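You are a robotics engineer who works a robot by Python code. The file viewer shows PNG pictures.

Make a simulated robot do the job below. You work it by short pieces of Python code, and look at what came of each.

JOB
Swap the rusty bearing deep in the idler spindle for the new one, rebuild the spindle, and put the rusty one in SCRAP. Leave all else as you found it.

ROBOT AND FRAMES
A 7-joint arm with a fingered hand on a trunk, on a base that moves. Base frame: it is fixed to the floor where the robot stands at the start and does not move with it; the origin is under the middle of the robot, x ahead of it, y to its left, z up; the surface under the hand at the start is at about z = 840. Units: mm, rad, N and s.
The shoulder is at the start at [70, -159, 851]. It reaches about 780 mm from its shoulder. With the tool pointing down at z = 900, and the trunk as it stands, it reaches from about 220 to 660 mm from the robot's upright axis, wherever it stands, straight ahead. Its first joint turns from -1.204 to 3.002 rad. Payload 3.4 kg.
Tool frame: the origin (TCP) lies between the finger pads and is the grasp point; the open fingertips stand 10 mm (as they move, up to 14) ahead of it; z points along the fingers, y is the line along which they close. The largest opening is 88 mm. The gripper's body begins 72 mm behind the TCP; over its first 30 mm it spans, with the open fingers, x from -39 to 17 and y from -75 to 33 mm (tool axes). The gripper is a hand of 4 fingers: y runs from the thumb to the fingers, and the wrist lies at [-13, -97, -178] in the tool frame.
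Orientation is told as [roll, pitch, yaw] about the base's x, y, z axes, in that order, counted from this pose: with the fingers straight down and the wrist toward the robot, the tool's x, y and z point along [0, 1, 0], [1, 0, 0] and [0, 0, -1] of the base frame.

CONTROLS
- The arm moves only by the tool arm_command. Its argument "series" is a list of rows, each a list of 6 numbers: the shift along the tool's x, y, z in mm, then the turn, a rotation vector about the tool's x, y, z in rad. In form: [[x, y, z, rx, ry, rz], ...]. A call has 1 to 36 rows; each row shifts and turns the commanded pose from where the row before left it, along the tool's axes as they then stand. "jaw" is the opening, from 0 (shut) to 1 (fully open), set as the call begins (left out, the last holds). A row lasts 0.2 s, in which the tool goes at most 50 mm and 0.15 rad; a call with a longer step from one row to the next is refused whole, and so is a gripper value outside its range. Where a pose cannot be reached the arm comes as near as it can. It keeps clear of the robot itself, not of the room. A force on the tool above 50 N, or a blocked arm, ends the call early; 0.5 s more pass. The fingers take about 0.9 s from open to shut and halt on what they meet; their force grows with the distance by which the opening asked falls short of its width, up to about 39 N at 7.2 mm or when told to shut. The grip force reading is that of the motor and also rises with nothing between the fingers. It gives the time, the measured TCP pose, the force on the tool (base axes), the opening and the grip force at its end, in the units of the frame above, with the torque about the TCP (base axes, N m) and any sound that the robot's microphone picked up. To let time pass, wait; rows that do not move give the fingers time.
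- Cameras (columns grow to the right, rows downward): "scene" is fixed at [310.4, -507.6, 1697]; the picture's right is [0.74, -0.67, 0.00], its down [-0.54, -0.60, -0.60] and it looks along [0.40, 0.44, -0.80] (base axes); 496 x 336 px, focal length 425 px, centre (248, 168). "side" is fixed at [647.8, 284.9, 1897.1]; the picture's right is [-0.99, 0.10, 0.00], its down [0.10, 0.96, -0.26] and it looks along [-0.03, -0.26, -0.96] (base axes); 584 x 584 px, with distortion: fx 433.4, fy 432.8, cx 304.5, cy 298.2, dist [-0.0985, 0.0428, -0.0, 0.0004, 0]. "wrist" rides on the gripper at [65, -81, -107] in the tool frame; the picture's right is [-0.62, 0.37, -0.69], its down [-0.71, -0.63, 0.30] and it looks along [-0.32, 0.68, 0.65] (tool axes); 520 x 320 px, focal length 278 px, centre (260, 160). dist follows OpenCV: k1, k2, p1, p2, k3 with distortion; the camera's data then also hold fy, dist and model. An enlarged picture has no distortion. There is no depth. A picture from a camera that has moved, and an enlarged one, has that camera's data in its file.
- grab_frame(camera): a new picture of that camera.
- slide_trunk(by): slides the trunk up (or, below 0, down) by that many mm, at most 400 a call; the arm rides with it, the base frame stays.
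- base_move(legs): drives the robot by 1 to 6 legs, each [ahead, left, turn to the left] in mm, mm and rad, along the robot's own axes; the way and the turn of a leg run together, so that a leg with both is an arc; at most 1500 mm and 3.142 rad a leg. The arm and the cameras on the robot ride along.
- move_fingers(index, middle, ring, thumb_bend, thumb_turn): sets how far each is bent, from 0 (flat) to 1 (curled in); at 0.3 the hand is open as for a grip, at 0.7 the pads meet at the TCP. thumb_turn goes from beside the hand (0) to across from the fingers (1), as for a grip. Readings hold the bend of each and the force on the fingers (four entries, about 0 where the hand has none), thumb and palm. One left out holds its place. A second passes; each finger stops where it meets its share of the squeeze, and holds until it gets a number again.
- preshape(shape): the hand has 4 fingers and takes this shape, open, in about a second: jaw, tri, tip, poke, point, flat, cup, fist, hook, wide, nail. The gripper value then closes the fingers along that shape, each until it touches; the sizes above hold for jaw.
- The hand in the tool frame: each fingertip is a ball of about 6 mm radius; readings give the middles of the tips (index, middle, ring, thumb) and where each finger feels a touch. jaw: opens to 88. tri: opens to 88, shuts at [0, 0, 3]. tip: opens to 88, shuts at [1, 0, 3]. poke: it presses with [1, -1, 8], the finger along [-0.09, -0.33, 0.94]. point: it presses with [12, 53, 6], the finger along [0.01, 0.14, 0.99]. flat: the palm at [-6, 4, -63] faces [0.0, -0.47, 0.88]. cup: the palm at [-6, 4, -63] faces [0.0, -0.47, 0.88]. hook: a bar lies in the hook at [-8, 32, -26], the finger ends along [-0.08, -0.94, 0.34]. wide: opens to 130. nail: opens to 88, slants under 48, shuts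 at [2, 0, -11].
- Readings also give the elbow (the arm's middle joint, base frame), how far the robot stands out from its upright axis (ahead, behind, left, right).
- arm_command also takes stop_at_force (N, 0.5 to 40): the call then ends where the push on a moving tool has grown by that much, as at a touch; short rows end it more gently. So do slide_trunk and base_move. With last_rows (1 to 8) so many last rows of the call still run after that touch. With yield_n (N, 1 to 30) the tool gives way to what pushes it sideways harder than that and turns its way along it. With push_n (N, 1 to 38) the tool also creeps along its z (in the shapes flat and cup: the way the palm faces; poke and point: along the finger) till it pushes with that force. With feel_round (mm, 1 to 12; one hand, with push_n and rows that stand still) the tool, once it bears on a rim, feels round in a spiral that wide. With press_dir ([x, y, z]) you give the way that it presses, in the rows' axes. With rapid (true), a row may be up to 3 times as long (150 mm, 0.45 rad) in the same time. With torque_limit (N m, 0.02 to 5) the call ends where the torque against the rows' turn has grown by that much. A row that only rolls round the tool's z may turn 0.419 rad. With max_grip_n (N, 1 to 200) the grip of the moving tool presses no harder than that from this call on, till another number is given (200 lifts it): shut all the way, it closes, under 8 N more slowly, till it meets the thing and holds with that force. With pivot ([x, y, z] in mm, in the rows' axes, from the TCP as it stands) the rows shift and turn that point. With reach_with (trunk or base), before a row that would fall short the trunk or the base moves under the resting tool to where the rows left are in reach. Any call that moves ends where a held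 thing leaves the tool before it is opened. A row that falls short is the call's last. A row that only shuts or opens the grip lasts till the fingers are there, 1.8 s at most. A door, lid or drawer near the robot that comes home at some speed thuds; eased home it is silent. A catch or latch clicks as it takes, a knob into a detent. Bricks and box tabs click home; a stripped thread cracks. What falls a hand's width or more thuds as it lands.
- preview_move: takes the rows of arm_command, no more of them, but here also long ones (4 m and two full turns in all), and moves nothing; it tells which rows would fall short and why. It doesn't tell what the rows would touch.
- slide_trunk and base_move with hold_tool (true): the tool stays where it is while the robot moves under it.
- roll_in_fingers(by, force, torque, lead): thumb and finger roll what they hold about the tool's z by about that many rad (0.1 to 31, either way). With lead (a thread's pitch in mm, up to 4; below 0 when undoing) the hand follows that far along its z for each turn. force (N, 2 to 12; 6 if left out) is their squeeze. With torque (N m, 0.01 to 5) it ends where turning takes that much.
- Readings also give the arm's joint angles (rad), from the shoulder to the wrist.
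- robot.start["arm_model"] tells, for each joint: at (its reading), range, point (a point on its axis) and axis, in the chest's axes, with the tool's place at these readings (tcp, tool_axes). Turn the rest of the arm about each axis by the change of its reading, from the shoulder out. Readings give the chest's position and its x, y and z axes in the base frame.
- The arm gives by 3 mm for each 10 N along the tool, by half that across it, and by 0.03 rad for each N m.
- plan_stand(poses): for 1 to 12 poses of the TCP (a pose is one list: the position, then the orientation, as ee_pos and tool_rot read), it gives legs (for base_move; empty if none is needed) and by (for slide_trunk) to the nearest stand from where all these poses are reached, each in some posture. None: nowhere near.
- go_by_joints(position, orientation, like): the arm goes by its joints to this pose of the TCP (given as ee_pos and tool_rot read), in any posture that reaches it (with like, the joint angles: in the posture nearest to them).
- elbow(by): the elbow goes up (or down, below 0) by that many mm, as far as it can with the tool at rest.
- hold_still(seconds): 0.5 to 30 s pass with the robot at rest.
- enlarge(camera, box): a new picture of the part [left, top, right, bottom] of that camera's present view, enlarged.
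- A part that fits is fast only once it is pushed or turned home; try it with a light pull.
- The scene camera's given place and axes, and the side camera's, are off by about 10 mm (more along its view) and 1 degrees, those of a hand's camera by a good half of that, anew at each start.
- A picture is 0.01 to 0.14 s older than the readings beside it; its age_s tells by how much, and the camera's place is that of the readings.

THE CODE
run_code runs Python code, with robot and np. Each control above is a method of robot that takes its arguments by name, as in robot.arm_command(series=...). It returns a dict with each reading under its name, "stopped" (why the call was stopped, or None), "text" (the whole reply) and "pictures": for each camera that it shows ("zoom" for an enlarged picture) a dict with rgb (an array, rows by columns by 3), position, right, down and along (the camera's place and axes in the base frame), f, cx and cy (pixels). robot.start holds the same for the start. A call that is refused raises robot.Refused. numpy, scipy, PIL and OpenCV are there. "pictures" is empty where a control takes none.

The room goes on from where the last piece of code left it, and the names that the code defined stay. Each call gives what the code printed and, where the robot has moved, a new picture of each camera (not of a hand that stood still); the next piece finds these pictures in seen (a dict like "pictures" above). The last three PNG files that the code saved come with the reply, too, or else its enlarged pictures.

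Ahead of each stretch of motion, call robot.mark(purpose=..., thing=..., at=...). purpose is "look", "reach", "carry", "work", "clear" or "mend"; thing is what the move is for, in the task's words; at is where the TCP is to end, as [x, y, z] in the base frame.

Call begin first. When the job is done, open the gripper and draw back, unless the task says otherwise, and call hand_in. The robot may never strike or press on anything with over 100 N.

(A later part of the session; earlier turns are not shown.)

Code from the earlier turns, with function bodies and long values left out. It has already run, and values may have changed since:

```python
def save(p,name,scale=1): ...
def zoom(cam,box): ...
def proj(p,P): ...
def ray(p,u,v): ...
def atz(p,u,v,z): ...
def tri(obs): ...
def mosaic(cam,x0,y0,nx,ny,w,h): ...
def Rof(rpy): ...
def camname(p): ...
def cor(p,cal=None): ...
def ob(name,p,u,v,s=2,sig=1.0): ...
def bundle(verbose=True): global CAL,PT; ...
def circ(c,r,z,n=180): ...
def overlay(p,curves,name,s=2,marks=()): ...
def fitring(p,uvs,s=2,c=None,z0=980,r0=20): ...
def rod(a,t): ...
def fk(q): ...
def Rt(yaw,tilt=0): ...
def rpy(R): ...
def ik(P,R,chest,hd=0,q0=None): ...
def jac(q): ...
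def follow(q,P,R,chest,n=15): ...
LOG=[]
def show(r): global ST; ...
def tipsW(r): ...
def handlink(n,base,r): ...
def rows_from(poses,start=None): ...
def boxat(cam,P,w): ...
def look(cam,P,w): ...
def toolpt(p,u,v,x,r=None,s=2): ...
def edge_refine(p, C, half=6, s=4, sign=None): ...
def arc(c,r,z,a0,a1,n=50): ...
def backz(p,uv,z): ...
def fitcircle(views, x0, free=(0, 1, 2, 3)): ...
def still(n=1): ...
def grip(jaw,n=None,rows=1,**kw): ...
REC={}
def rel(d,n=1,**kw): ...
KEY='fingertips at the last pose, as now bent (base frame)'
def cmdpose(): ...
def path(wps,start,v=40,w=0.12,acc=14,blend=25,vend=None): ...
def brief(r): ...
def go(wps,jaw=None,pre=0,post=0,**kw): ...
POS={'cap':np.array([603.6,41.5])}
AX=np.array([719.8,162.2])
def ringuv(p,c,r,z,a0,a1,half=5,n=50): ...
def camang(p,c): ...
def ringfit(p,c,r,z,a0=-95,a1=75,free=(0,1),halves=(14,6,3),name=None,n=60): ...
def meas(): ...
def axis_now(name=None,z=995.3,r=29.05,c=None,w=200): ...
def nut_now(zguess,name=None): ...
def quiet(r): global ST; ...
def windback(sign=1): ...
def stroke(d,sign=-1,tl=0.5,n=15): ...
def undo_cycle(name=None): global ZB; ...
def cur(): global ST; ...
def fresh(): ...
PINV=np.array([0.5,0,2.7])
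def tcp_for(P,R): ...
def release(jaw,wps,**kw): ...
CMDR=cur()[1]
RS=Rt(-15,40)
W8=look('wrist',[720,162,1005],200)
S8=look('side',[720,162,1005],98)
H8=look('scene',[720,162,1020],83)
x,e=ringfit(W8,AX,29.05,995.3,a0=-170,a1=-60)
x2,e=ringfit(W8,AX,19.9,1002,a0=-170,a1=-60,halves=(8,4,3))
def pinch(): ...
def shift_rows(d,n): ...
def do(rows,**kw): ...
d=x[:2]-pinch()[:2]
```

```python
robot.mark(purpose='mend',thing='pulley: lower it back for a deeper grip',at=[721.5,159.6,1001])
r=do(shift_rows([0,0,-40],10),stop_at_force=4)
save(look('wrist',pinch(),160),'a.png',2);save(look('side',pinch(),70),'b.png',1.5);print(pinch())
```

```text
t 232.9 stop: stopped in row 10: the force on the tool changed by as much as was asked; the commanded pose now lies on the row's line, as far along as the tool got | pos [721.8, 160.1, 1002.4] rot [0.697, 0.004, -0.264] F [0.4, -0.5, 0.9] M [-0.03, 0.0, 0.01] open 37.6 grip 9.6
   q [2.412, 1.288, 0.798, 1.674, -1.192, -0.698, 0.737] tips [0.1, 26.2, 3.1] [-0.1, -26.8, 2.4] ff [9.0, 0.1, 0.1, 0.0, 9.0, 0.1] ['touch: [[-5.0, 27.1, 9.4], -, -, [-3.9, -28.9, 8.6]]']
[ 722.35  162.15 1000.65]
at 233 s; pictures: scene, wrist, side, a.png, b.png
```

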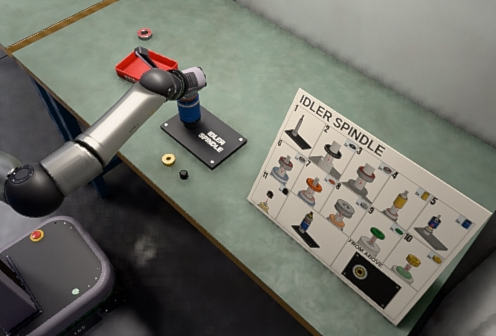

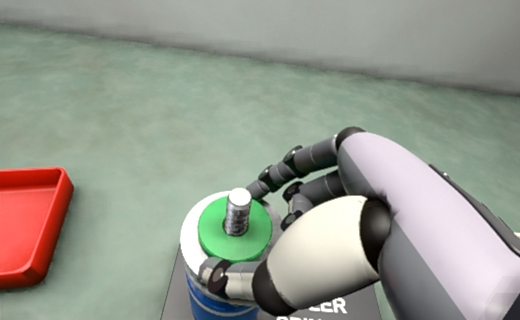

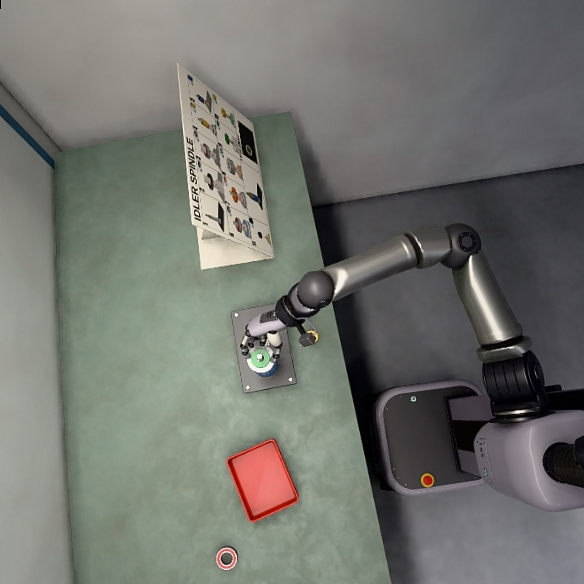

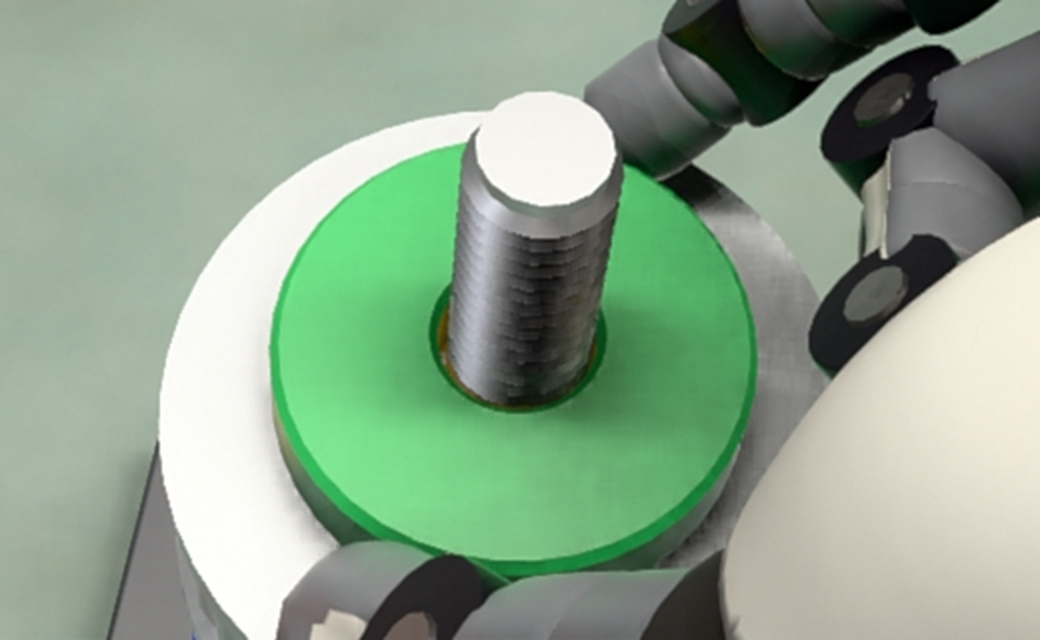

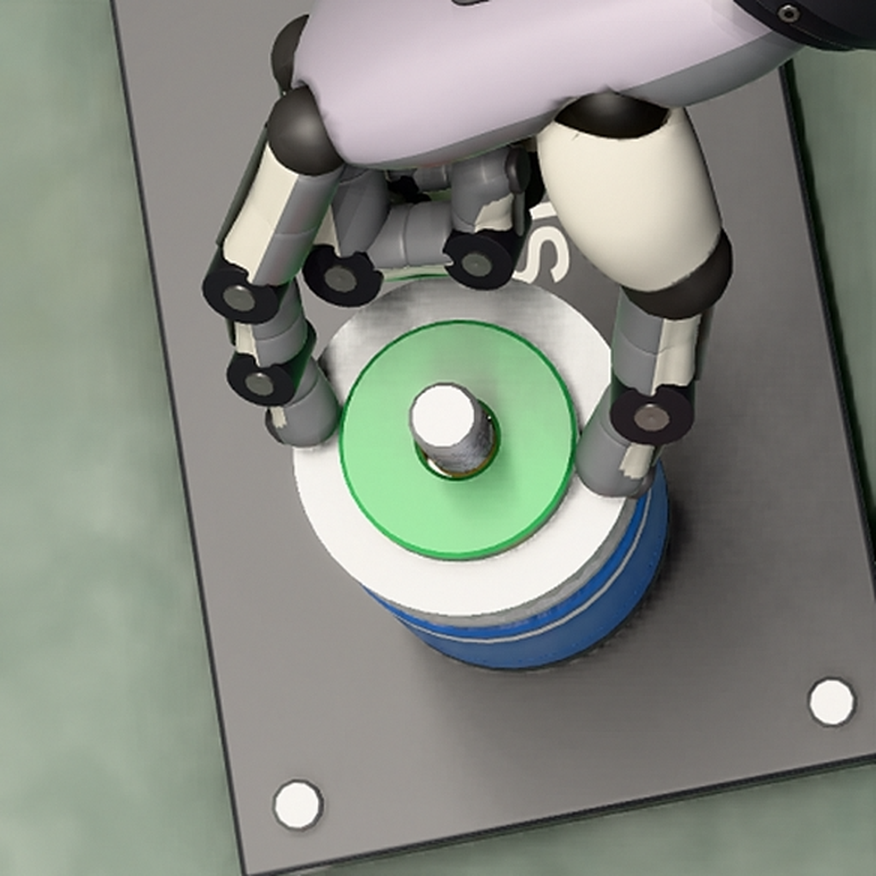

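```python
robot.mark(purpose='reach',thing='pulley with the green washer on it',at=[720.7,159.5,990])
r=do(still(5)+shift_rows([-0.8,-0.5,-12],4),jaw=70/88,stop_at_force=5)
W9=look('wrist',pinch(),200);print(ringfit(W9,AX,29.05,995.3,a0=-170,a1=-60,name='a.png'),pinch())
S9=look('side',pinch(),70);overlay(S9,[],'b.png',1.5,marks=list(tipsW(ST)))
```

```text
t 235.6 stop: None | pos [720.9, 158.7, 990.8] rot [0.697, 0.004, -0.264] F [0.7, 0.2, 0.0] M [0.0, 0.02, 0.03] open 69.8 grip 0.0
   q [2.398, 1.299, 0.784, 1.686, -1.201, -0.672, 0.731] tips [0.0, 41.3, 3.7] [0.9, -40.9, 1.6] ff [0.1, 0.1, 0.1, 0.1, 0.1, 0.0] []
(array([719.66, 161.85, 995.3 ,  29.05]), 0.04179895827155278) [721.45 160.75 989.05]
at 236 s; pictures: scene, wrist, side, a.png, b.png
```

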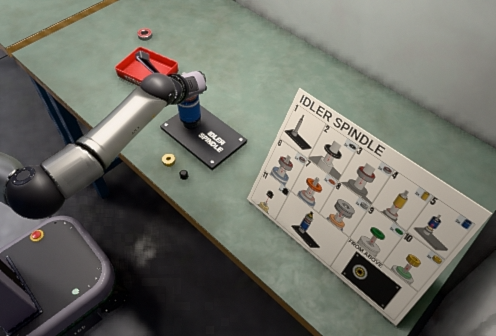

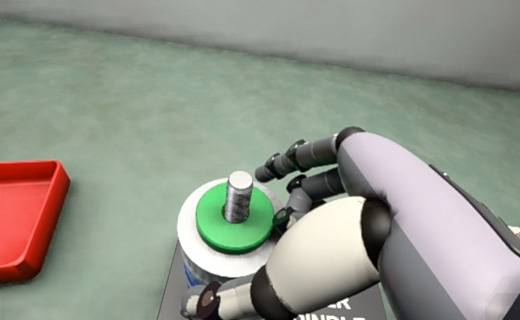

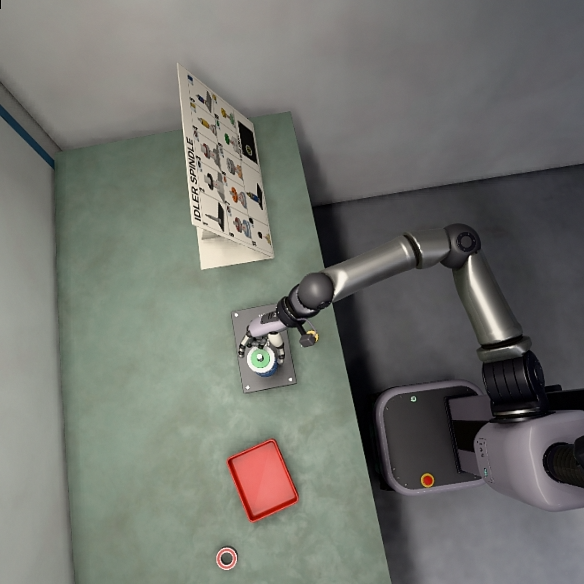

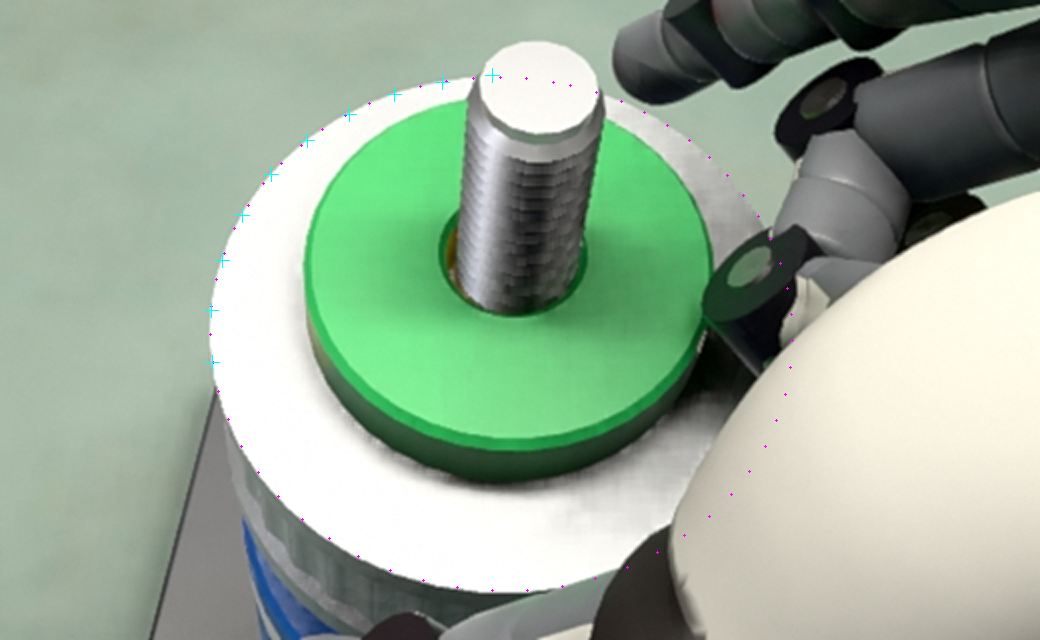

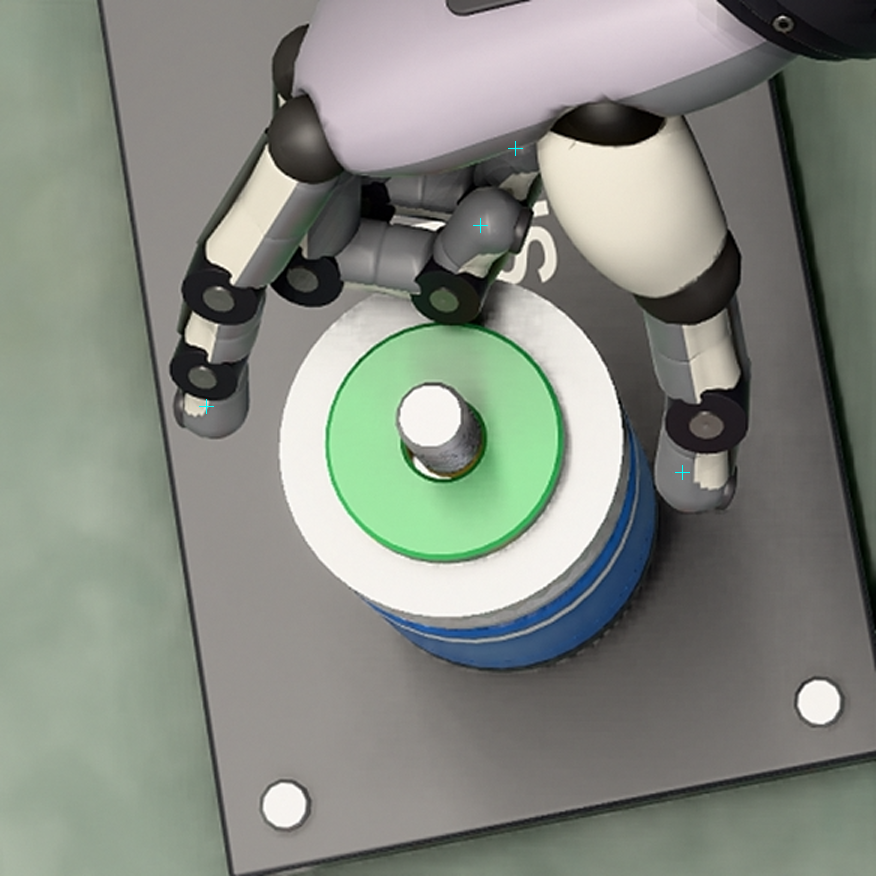

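```python
r=grip(0,20)
REC['pulley_shaft']=LOG[-1];REC['pulley_shaft_cmd']=cur()
robot.mark(purpose='carry',thing='pulley with the green washer to the bench',at=[598,190,860])
r=do(shift_rows([0,0,6],2)+shift_rows([0,0,60],12),stop_at_force=10)
Wp=look('wrist',pinch(),200);save(Wp,'a.png',2);Sp=look('side',pinch(),70);save(Sp,'b.png',1.5);print(pinch())
save(look('scene',[720,162,1000],83),'c.png',2)
```

```text
t 237.3 stop: None | pos [720.7, 158.6, 990.7] rot [0.697, 0.004, -0.264] F [-0.7, 0.2, -0.2] M [0.02, 0.05, -0.02] open 48.3 grip 20.0
   tips [[0.2, 31.6, 4.2], [-7.1, -3.4, -45.1], [-21.0, -6.2, -51.4], [0.2, -30.9, 2.7]] ff [18.7, 0.1, 0.0, 0.0, 19.0, 0.0] ['mean force: [-0.14, -0.03, 0.07]', 'touch: [[1.0, 28.0, 3.9], -, -, [0.5, -28.4, 3.7]]', "joints allow a turn about the tool's z of: [2.269, -1.92]"]
t 240.6 stop: None | pos [721.4, 158.5, 1056.5] rot [0.697, 0.004, -0.264] F [0.7, 0.5, -1.6] M [0.0, 0.01, -0.01] open 48.1 grip 19.6
   q [2.498, 1.237, 0.829, 1.611, -1.133, -0.817, 0.74] tips [0.5, 30.8, 2.9] [0.2, -30.9, 2.7] ff [18.8, 0.1, 0.0, 0.0, 18.7, 0.0] ['touch: [[0.8, 28.5, 4.3], -, -, [0.6, -28.6, 2.5]]']
[ 721.95  160.55 1054.75]
at 241 s; pictures: scene, wrist, side, a.png, b.png, c.png
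```

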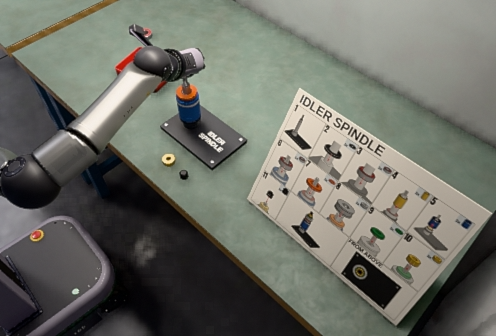

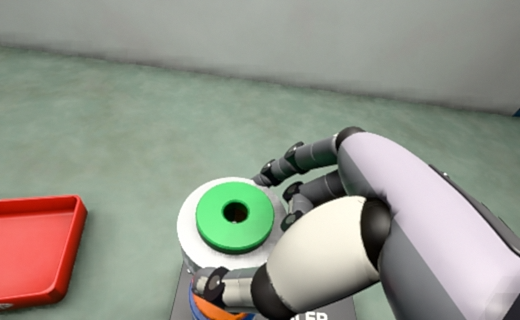

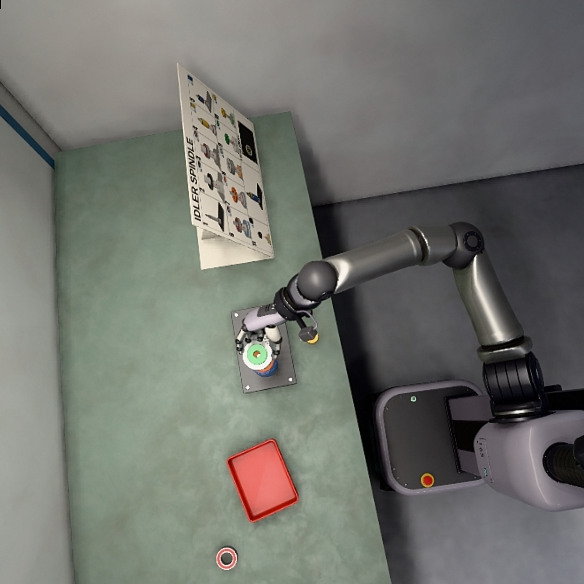

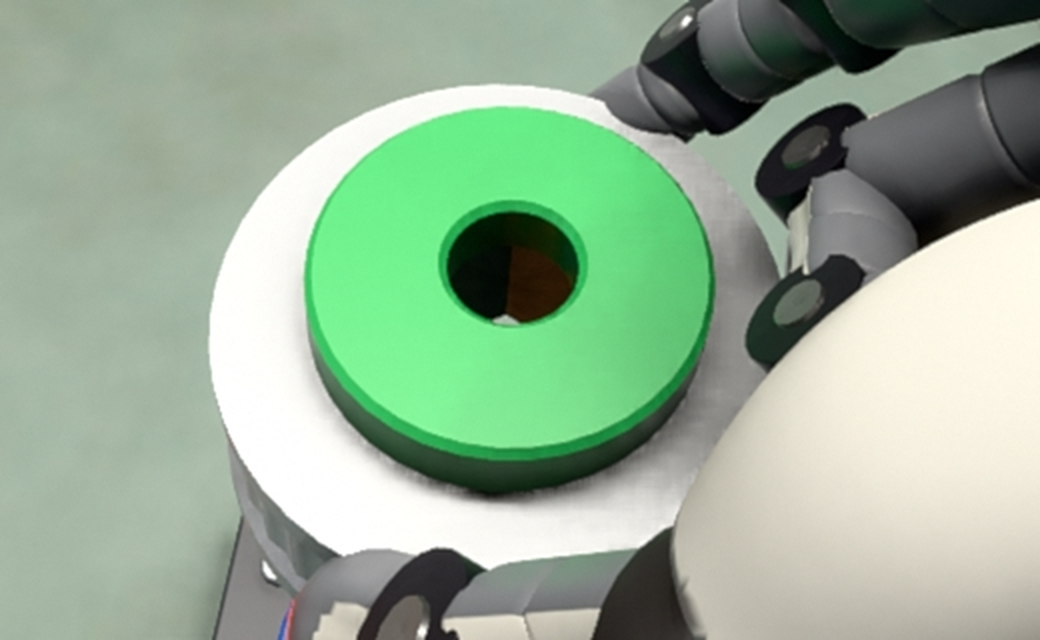

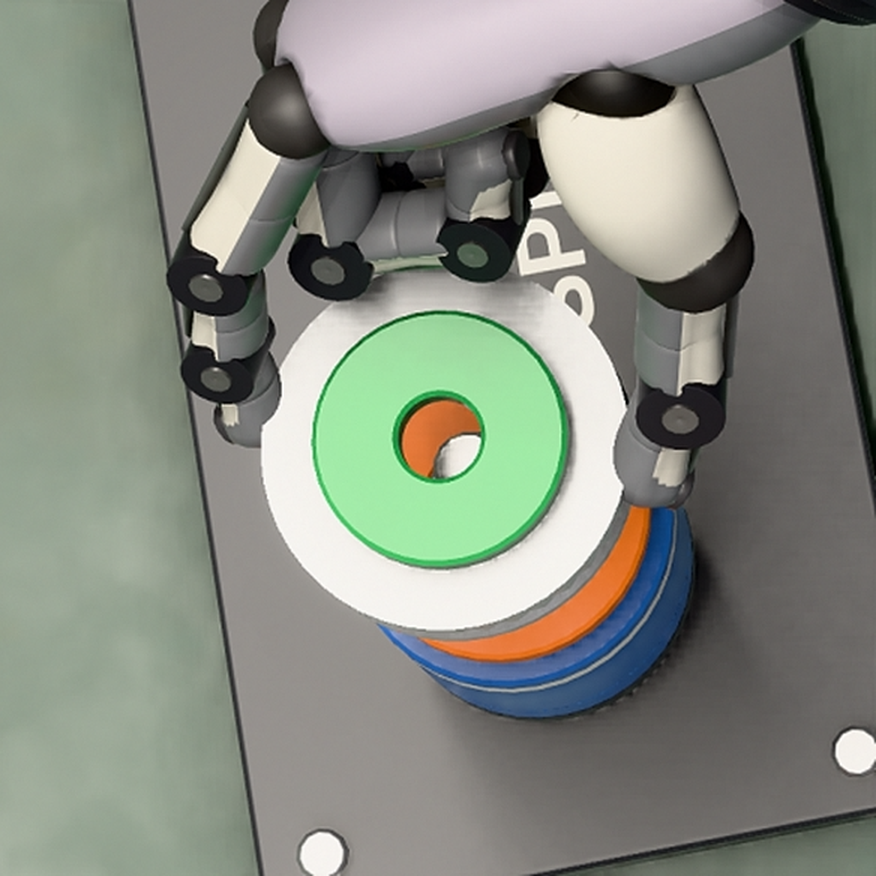

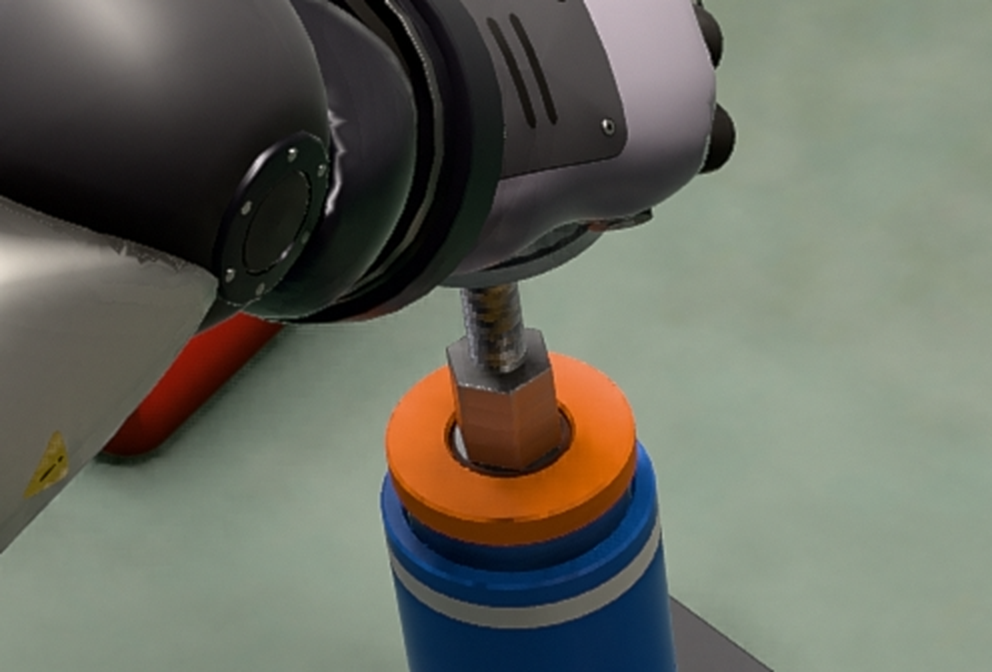

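```python
P=tcp_for([592,215,857],RS)
r=go([([705,165,1062],RS),([610,207,1045],None),(P+[0,0,90],None),(P+[0,0,9],None)],v=36,acc=9,blend=50,vend=4)
r=do(shift_rows([0,0,-16],8),stop_at_force=4)
Wp2=look('wrist',pinch(),200);save(Wp2,'a.png',2);Sp2=look('side',pinch(),70);save(Sp2,'b.png',1.5);print(pinch())
Hs=look('scene',[720,162,990],83);save(Hs,'c.png',2);Ss=look('side',[720,162,980],50)
```

```text
t 243.6 stop: None | pos [591.3, 212.8, 869.0] rot [0.701, 0.002, -0.257] F [-1.0, 0.7, -1.8] M [0.01, -0.01, -0.02] open 48.2 grip 20.5
   q [2.402, 1.885, 0.618, 2.293, -1.927, -0.707, 1.059] tips [0.5, 30.8, 2.9] [0.2, -30.9, 2.7] ff [18.6, 0.0, 0.0, 0.1, 18.6, 0.0] ['touch: [[1.9, 27.5, 3.7], -, -, [0.0, -28.6, 3.0]]']
t 245.7 stop: stopped in row 8: the force on the tool changed by as much as was asked; the commanded pose now lies on the row's line, as far along as the tool got | pos [590.9, 211.2, 858.9] rot [0.698, -0.002, -0.257] F [-0.5, 1.4, -0.3] M [-0.02, -0.04, -0.01] open 46.4 grip 20.0
   q [2.393, 1.88, 0.586, 2.279, -1.95, -0.67, 1.059] tips [1.4, 30.8, 3.9] [1.7, -31.6, 2.0] ff [18.9, 0.0, 0.0, 0.0, 19.4, 0.0] ['touch: [[0.7, 28.9, 4.9], -, -, [2.3, -27.7, 2.3]]']
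[591.44 213.25 857.15]
at 246 s; pictures: scene, wrist, side, a.png, b.png, c.png
```

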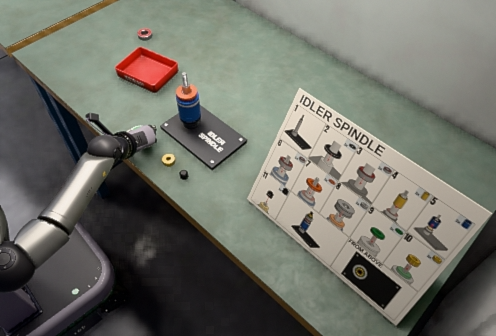

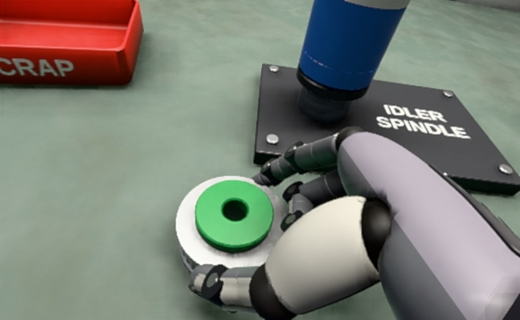

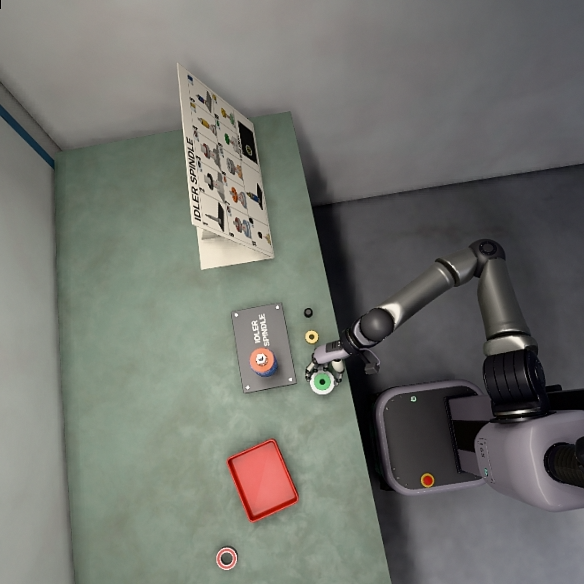

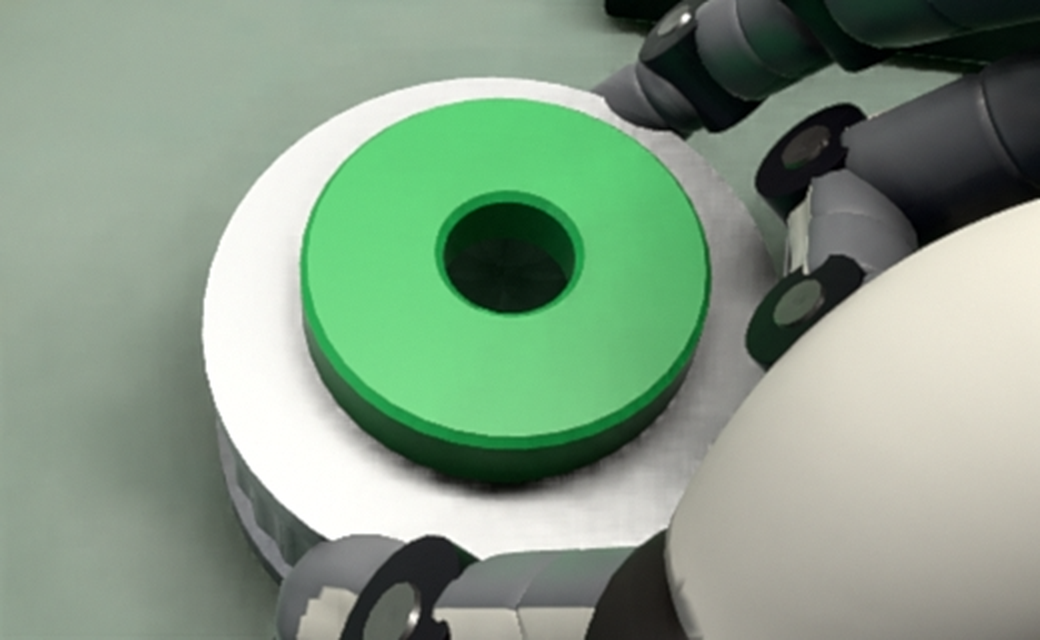

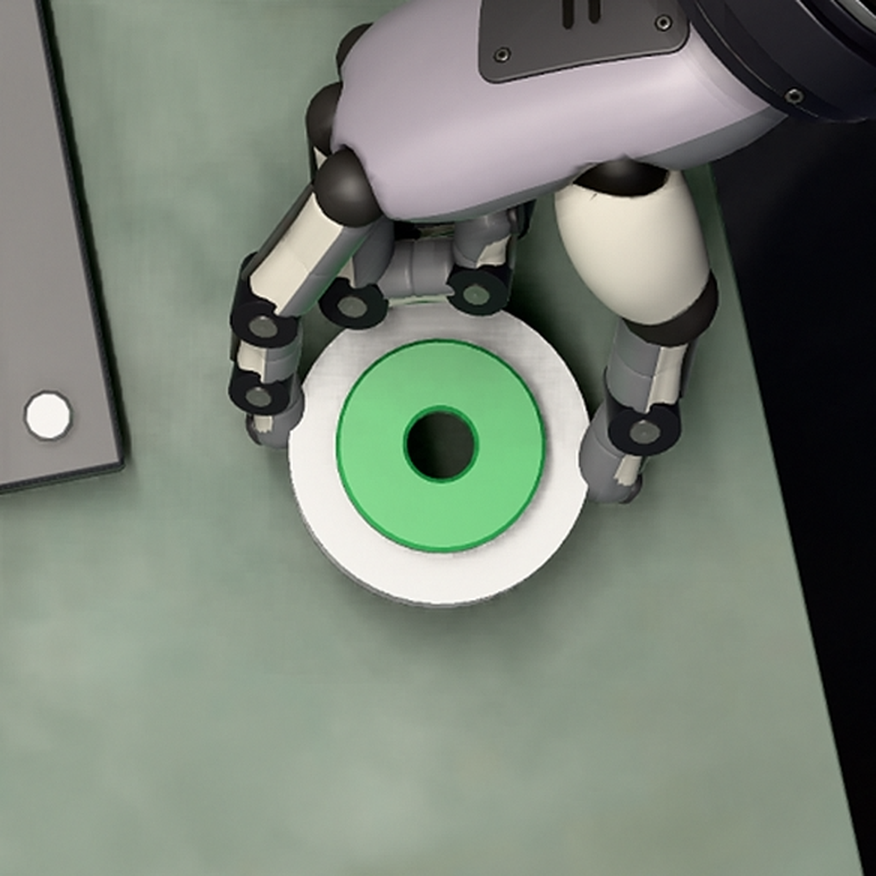

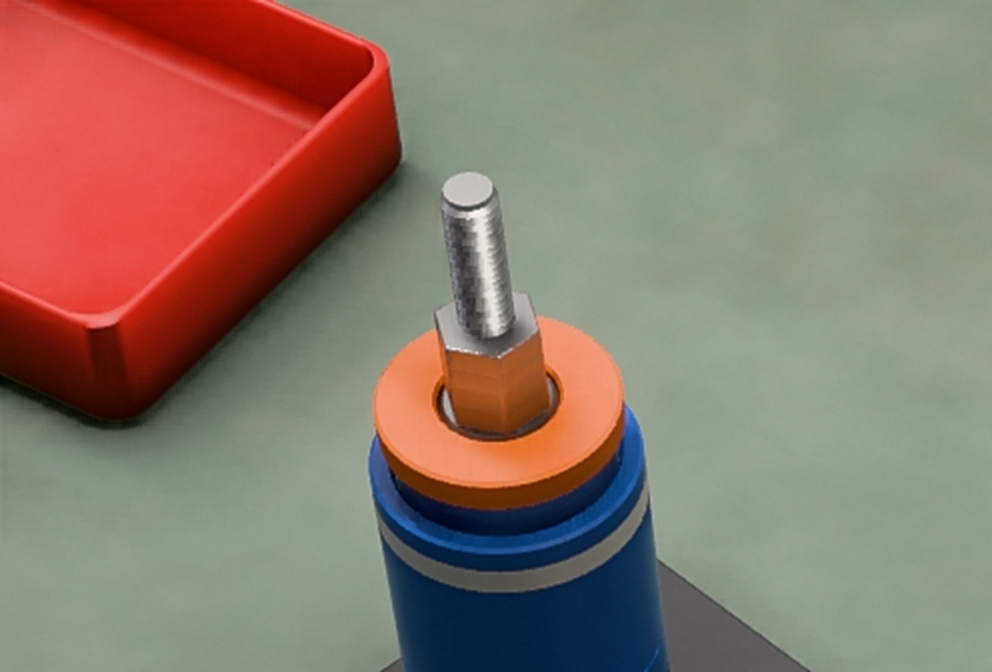

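```python
REC['pulley_table']=LOG[-1];REC['pulley_table_cmd']=cur()
AXC=np.array([719.9,162.3])
for n,uv,z0,r0 in [('orange top',[(374,402),(624,392),(500,487),(420,468),(590,455)],973,26),('orange bot',[(378,435),(504,510),(430,493),(590,477)],966,26),('housing top',[(369,468),(646,447),(505,556),(410,530),(610,520)],956,29),('bearing foot',[(393,470),(506,533),(620,462)],956,23)]:
    print(n,*fitring(Hs,uv,c=AXC,z0=z0,r0=r0))
print(ringfit(Ss,AXC,26,973,a0=-180,a1=180,free=(0,1,3),halves=(5,3)))
hexuv=[(436,318),(446,351),(499,358),(539,331),(527,294)]
print(fitring(Hs,hexuv,c=AXC,z0=993,r0=11));zh=fitring(Hs,hexuv,c=AXC,z0=993,r0=11)[0][1]
print([np.degrees(np.arctan2(*(atz(cor(Hs),u/2,v/2,zh)[:2]-AXC)[::-1]))%60 for u,v in hexuv])
save(Ss,'c.png',1.5)
robot.mark(purpose='reach',thing='orange washer',at=tcp_for([720,162,969],RS).tolist())
p0=cur()[0]
r=go([(p0+[-1,-2,80],RS),([630,185,1050],None),(tcp_for([720,160.5,1060],RS),RS),(tcp_for([720.3,161.3,985],RS),RS)],jaw=68/88,pre=3,v=45,blend=40,vend=5)
W10=look('wrist',[720,162,975],200);print(ringfit(W10,AXC,26,973,a0=-170,a1=-60,name='a.png'),pinch())
Sq=look('side',[591,213,865],50);save(Sq,'b.png',1.5)
```

```text
orange top [ 25.74 972.85] 0.7659464927760418
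orange bot [ 25.51 966.43] 0.7211690887401438
housing top [ 28.9  956.17] 0.6683221729304734
bearing foot [ 24.   957.79] 0.2017448165195752
(array([719.96, 162.41, 973.  ,  25.92]), 0.04311632886367711)
(array([ 11.07, 993.85]), np.float64(0.4363779254426152))
[np.float64(10.837312772598267), np.float64(5.8335808906863065), np.float64(5.493711916488877), np.float64(5.240780910228622), np.float64(7.081949887827957)]
t 250.0 stop: None | pos [721.1, 159.6, 985.4] rot [0.698, 0.003, -0.257] F [0.4, -0.1, -0.1] M [-0.01, 0.01, 0.02] open 69.0 grip 0.1
   q [2.356, 1.307, 0.817, 1.688, -1.204, -0.665, 0.719] tips [0.4, 40.4, 4.4] [-0.7, -41.0, 2.5] ff [0.1, 0.0, 0.1, 0.0, 0.0, 0.0] []
(array([719.81, 161.26, 973.  ,  26.  ]), 0.010802674988299898) [721.63 161.65 983.65]
at 250 s; pictures: scene, wrist, side, c.png, a.png, b.png
```

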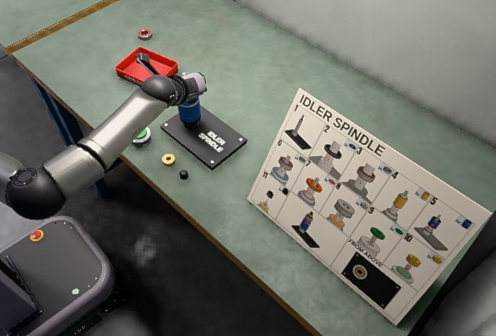

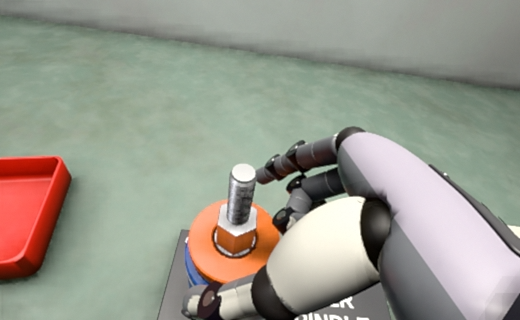

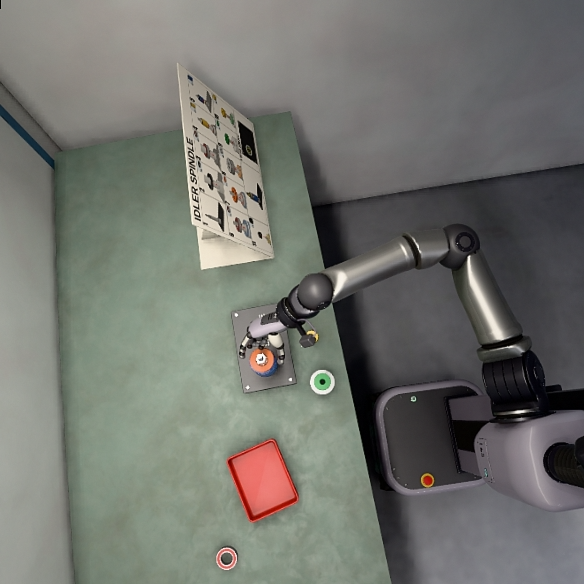

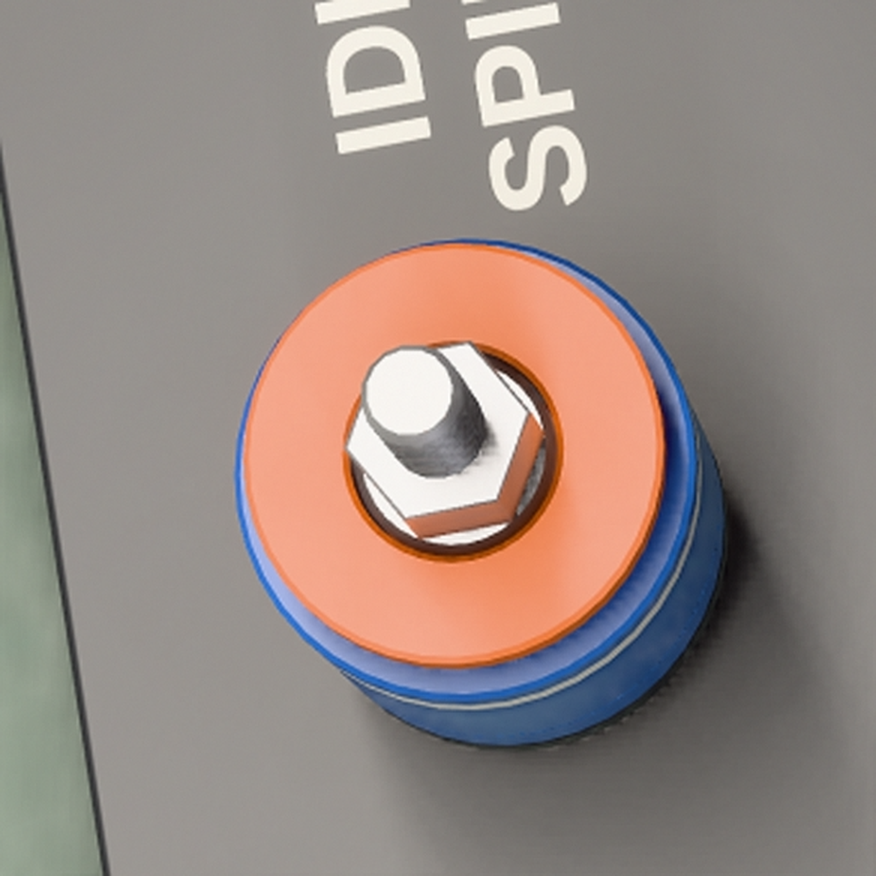

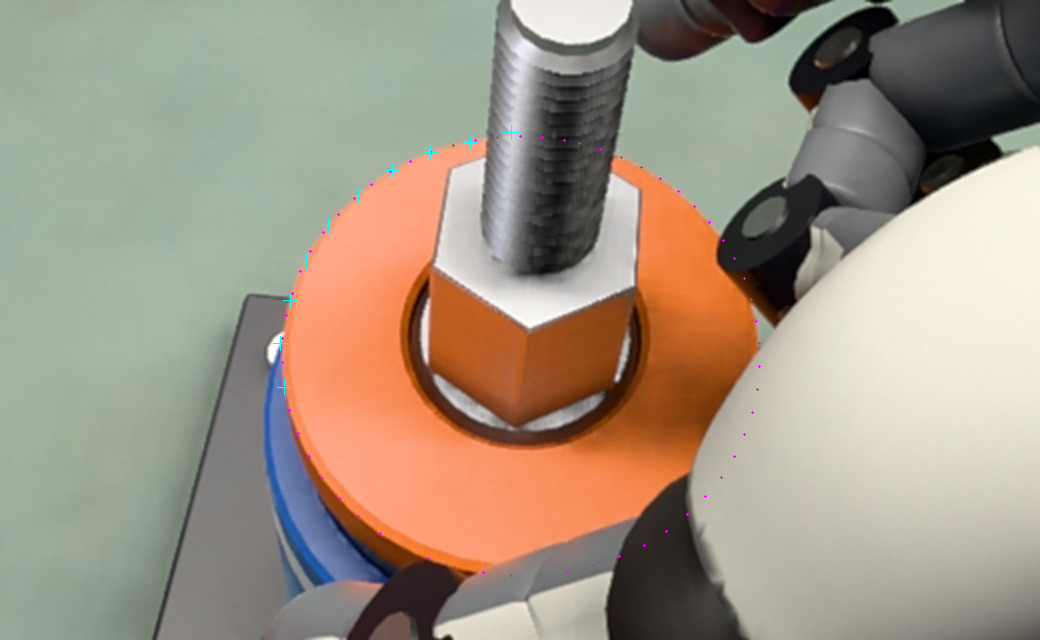

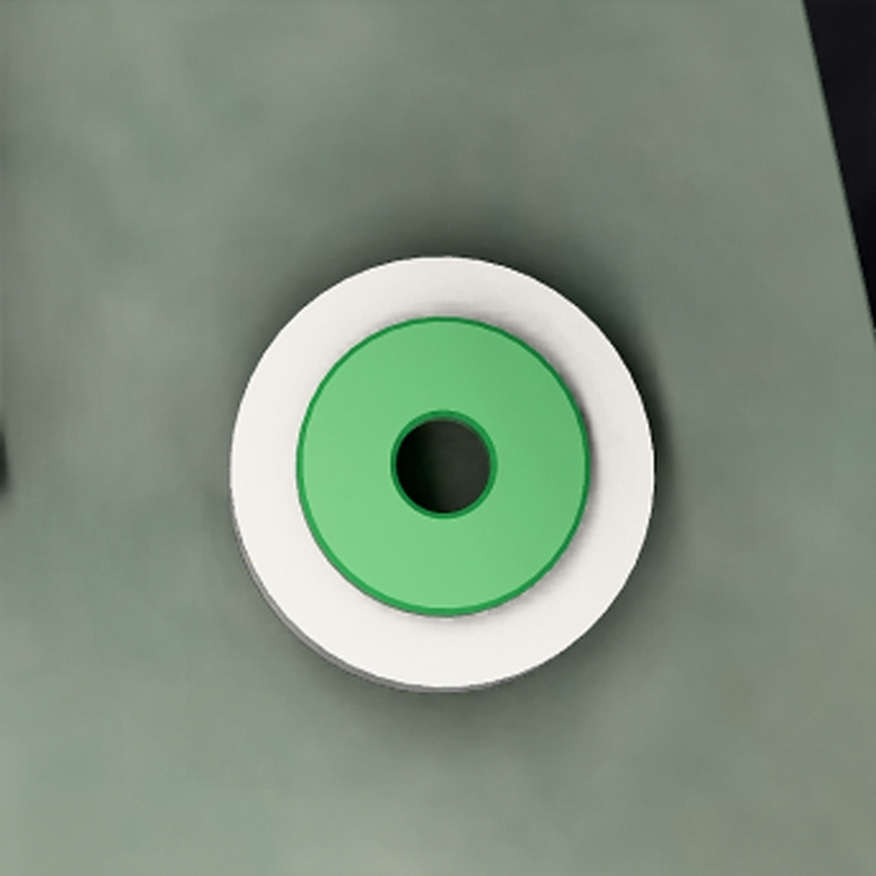

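```python
DZ=-1.9
x,e=ringfit(W10,AXC,26,972.6+DZ,a0=-170,a1=-60);print(x,e,pinch())
tgt=np.r_[x[:2],967.8];d=tgt-pinch()
r=do([r_ for f in(.3,.35,.25,.1) for r_ in shift_rows(d*f,1)],jaw=64/88)
W11=look('wrist',pinch(),200);print(ringfit(W11,AXC,26,972.6+DZ,a0=-170,a1=-60),pinch())
r=grip(0,15)
REC['orange_shaft']=LOG[-1]
save(look('wrist',pinch(),200),'a.png',2);save(look('side',pinch(),70),'b.png',1.5)
```

```text
[721.13 161.78 970.7   26.  ] 0.06021171095136424 [721.63 161.65 983.65]
t 251.1 stop: None | pos [720.1, 159.2, 970.1] rot [0.698, 0.003, -0.257] F [0.2, 0.5, 0.4] M [-0.01, 0.01, -0.03] open 60.9 grip 0.0
   q [2.334, 1.312, 0.799, 1.695, -1.21, -0.627, 0.71] tips [-0.2, 37.6, 2.6] [0.0, -37.9, 2.1] ff [0.0, 0.0, 0.0, 0.1, 0.0, 0.1] []
(array([720.53, 161.64, 970.7 ,  26.  ]), 0.05412601623441127) [720.63 161.25 968.35]
t 252.8 stop: None | pos [720.2, 159.2, 970.2] rot [0.698, 0.003, -0.257] F [0.8, 0.2, 0.9] M [0.02, 0.02, 0.0] open 43.8 grip 14.7
   tips [[-0.3, 28.6, 2.7], [-7.1, -2.7, -46.1], [-21.1, -6.4, -51.4], [-0.2, -30.7, 1.6]] ff [15.4, 0.0, 0.0, 0.0, 15.0, 0.0] ['mean force: [0.16, -0.16, 0.26]', 'touch: [[0.1, 24.7, 3.7], -, -, [-1.0, -26.6, 1.7]]', "joints allow a turn about the tool's z of: [2.269, -1.92]"]
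at 253 s; pictures: scene, wrist, side, a.png, b.png
```

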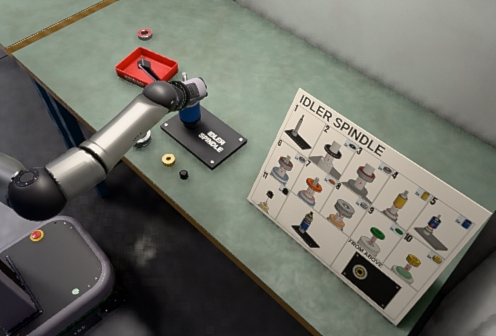

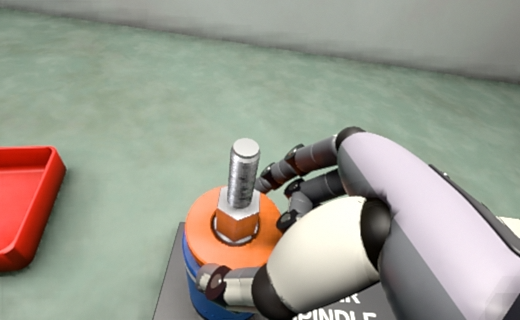

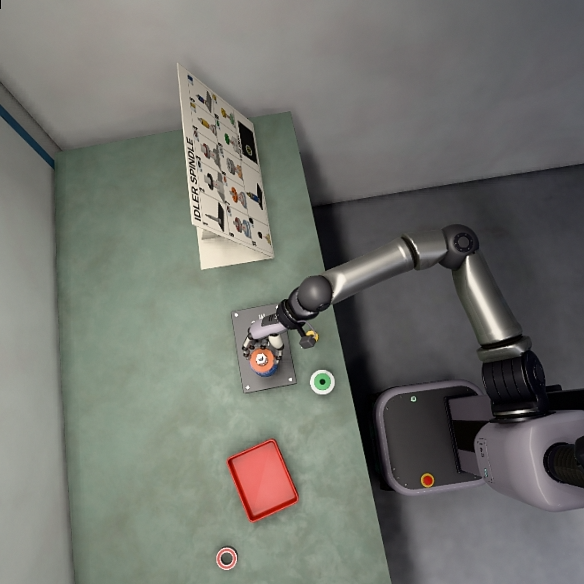

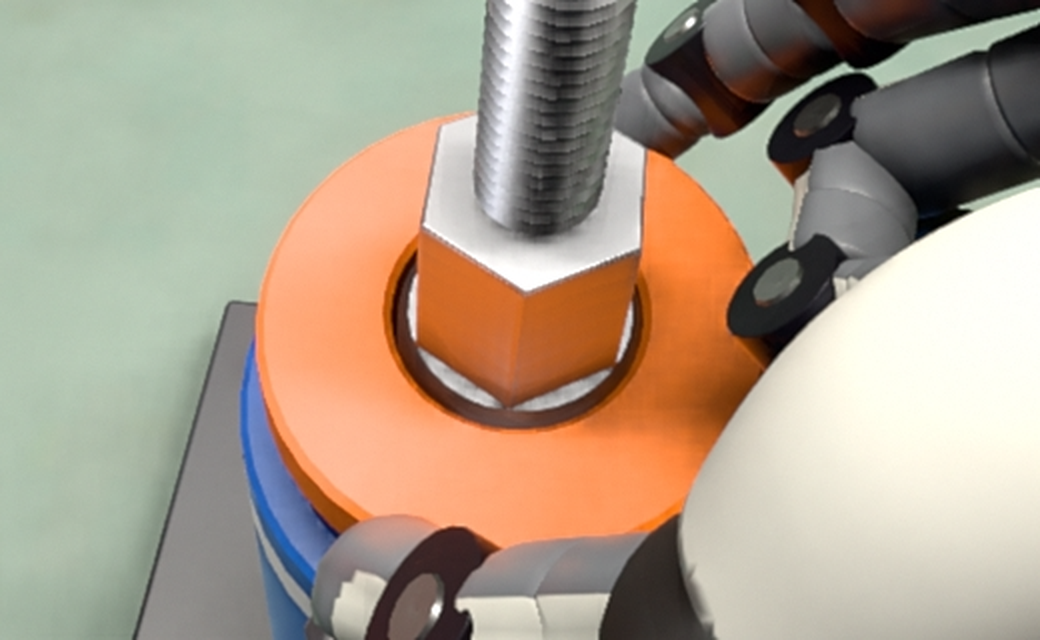

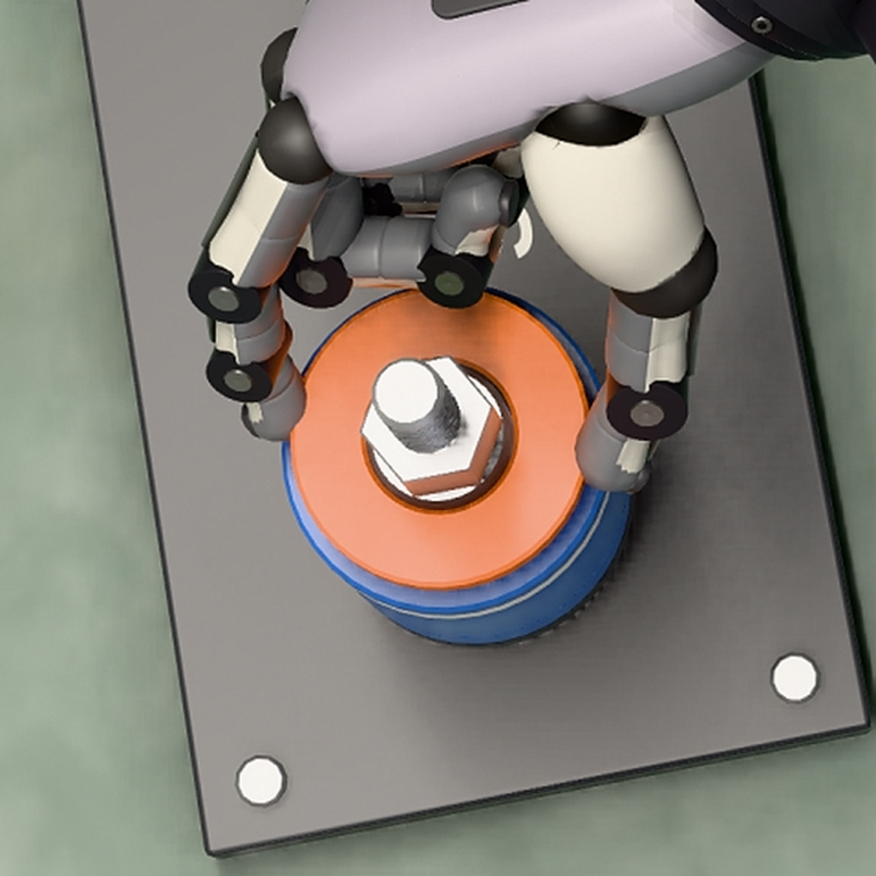

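```python
robot.mark(purpose='carry',thing='orange washer onto the nut on the bench',at=[604,104,862])
r=do(shift_rows([0,0,6],2)+shift_rows([0,0,66],13),stop_at_force=8)
save(look('wrist',pinch(),200),'a.png',2);print(pinch())
Sn=look('side',[604,105,857],60);xn,e=ringfit(Sn,POS['nut'],16,858,a0=-180,a1=180,free=(0,1),halves=(16,6,3),name='b.png');print(xn,e)
Hb=look('scene',[720,162,985],83);save(Hb,'c.png',2)
```

```text
t 256.3 stop: None | pos [719.3, 160.1, 1043.9] rot [0.697, 0.003, -0.259] F [0.1, 0.2, 0.0] M [0.01, 0.03, 0.0] open 43.1 grip 15.1
   q [2.459, 1.264, 0.846, 1.635, -1.155, -0.794, 0.737] tips [-0.3, 28.6, 2.7] [-0.2, -30.7, 1.6] ff [15.0, 0.0, 0.0, 0.0, 15.0, 0.0] ['touch: [[-0.1, 26.3, 3.0], -, -, [-0.4, -25.6, 2.0]]']
[ 719.84  162.15 1042.15]
[603.95 104.85 858.    16.  ] 0.3138115106289918
at 256 s; pictures: scene, wrist, side, a.png, b.png, c.png
```

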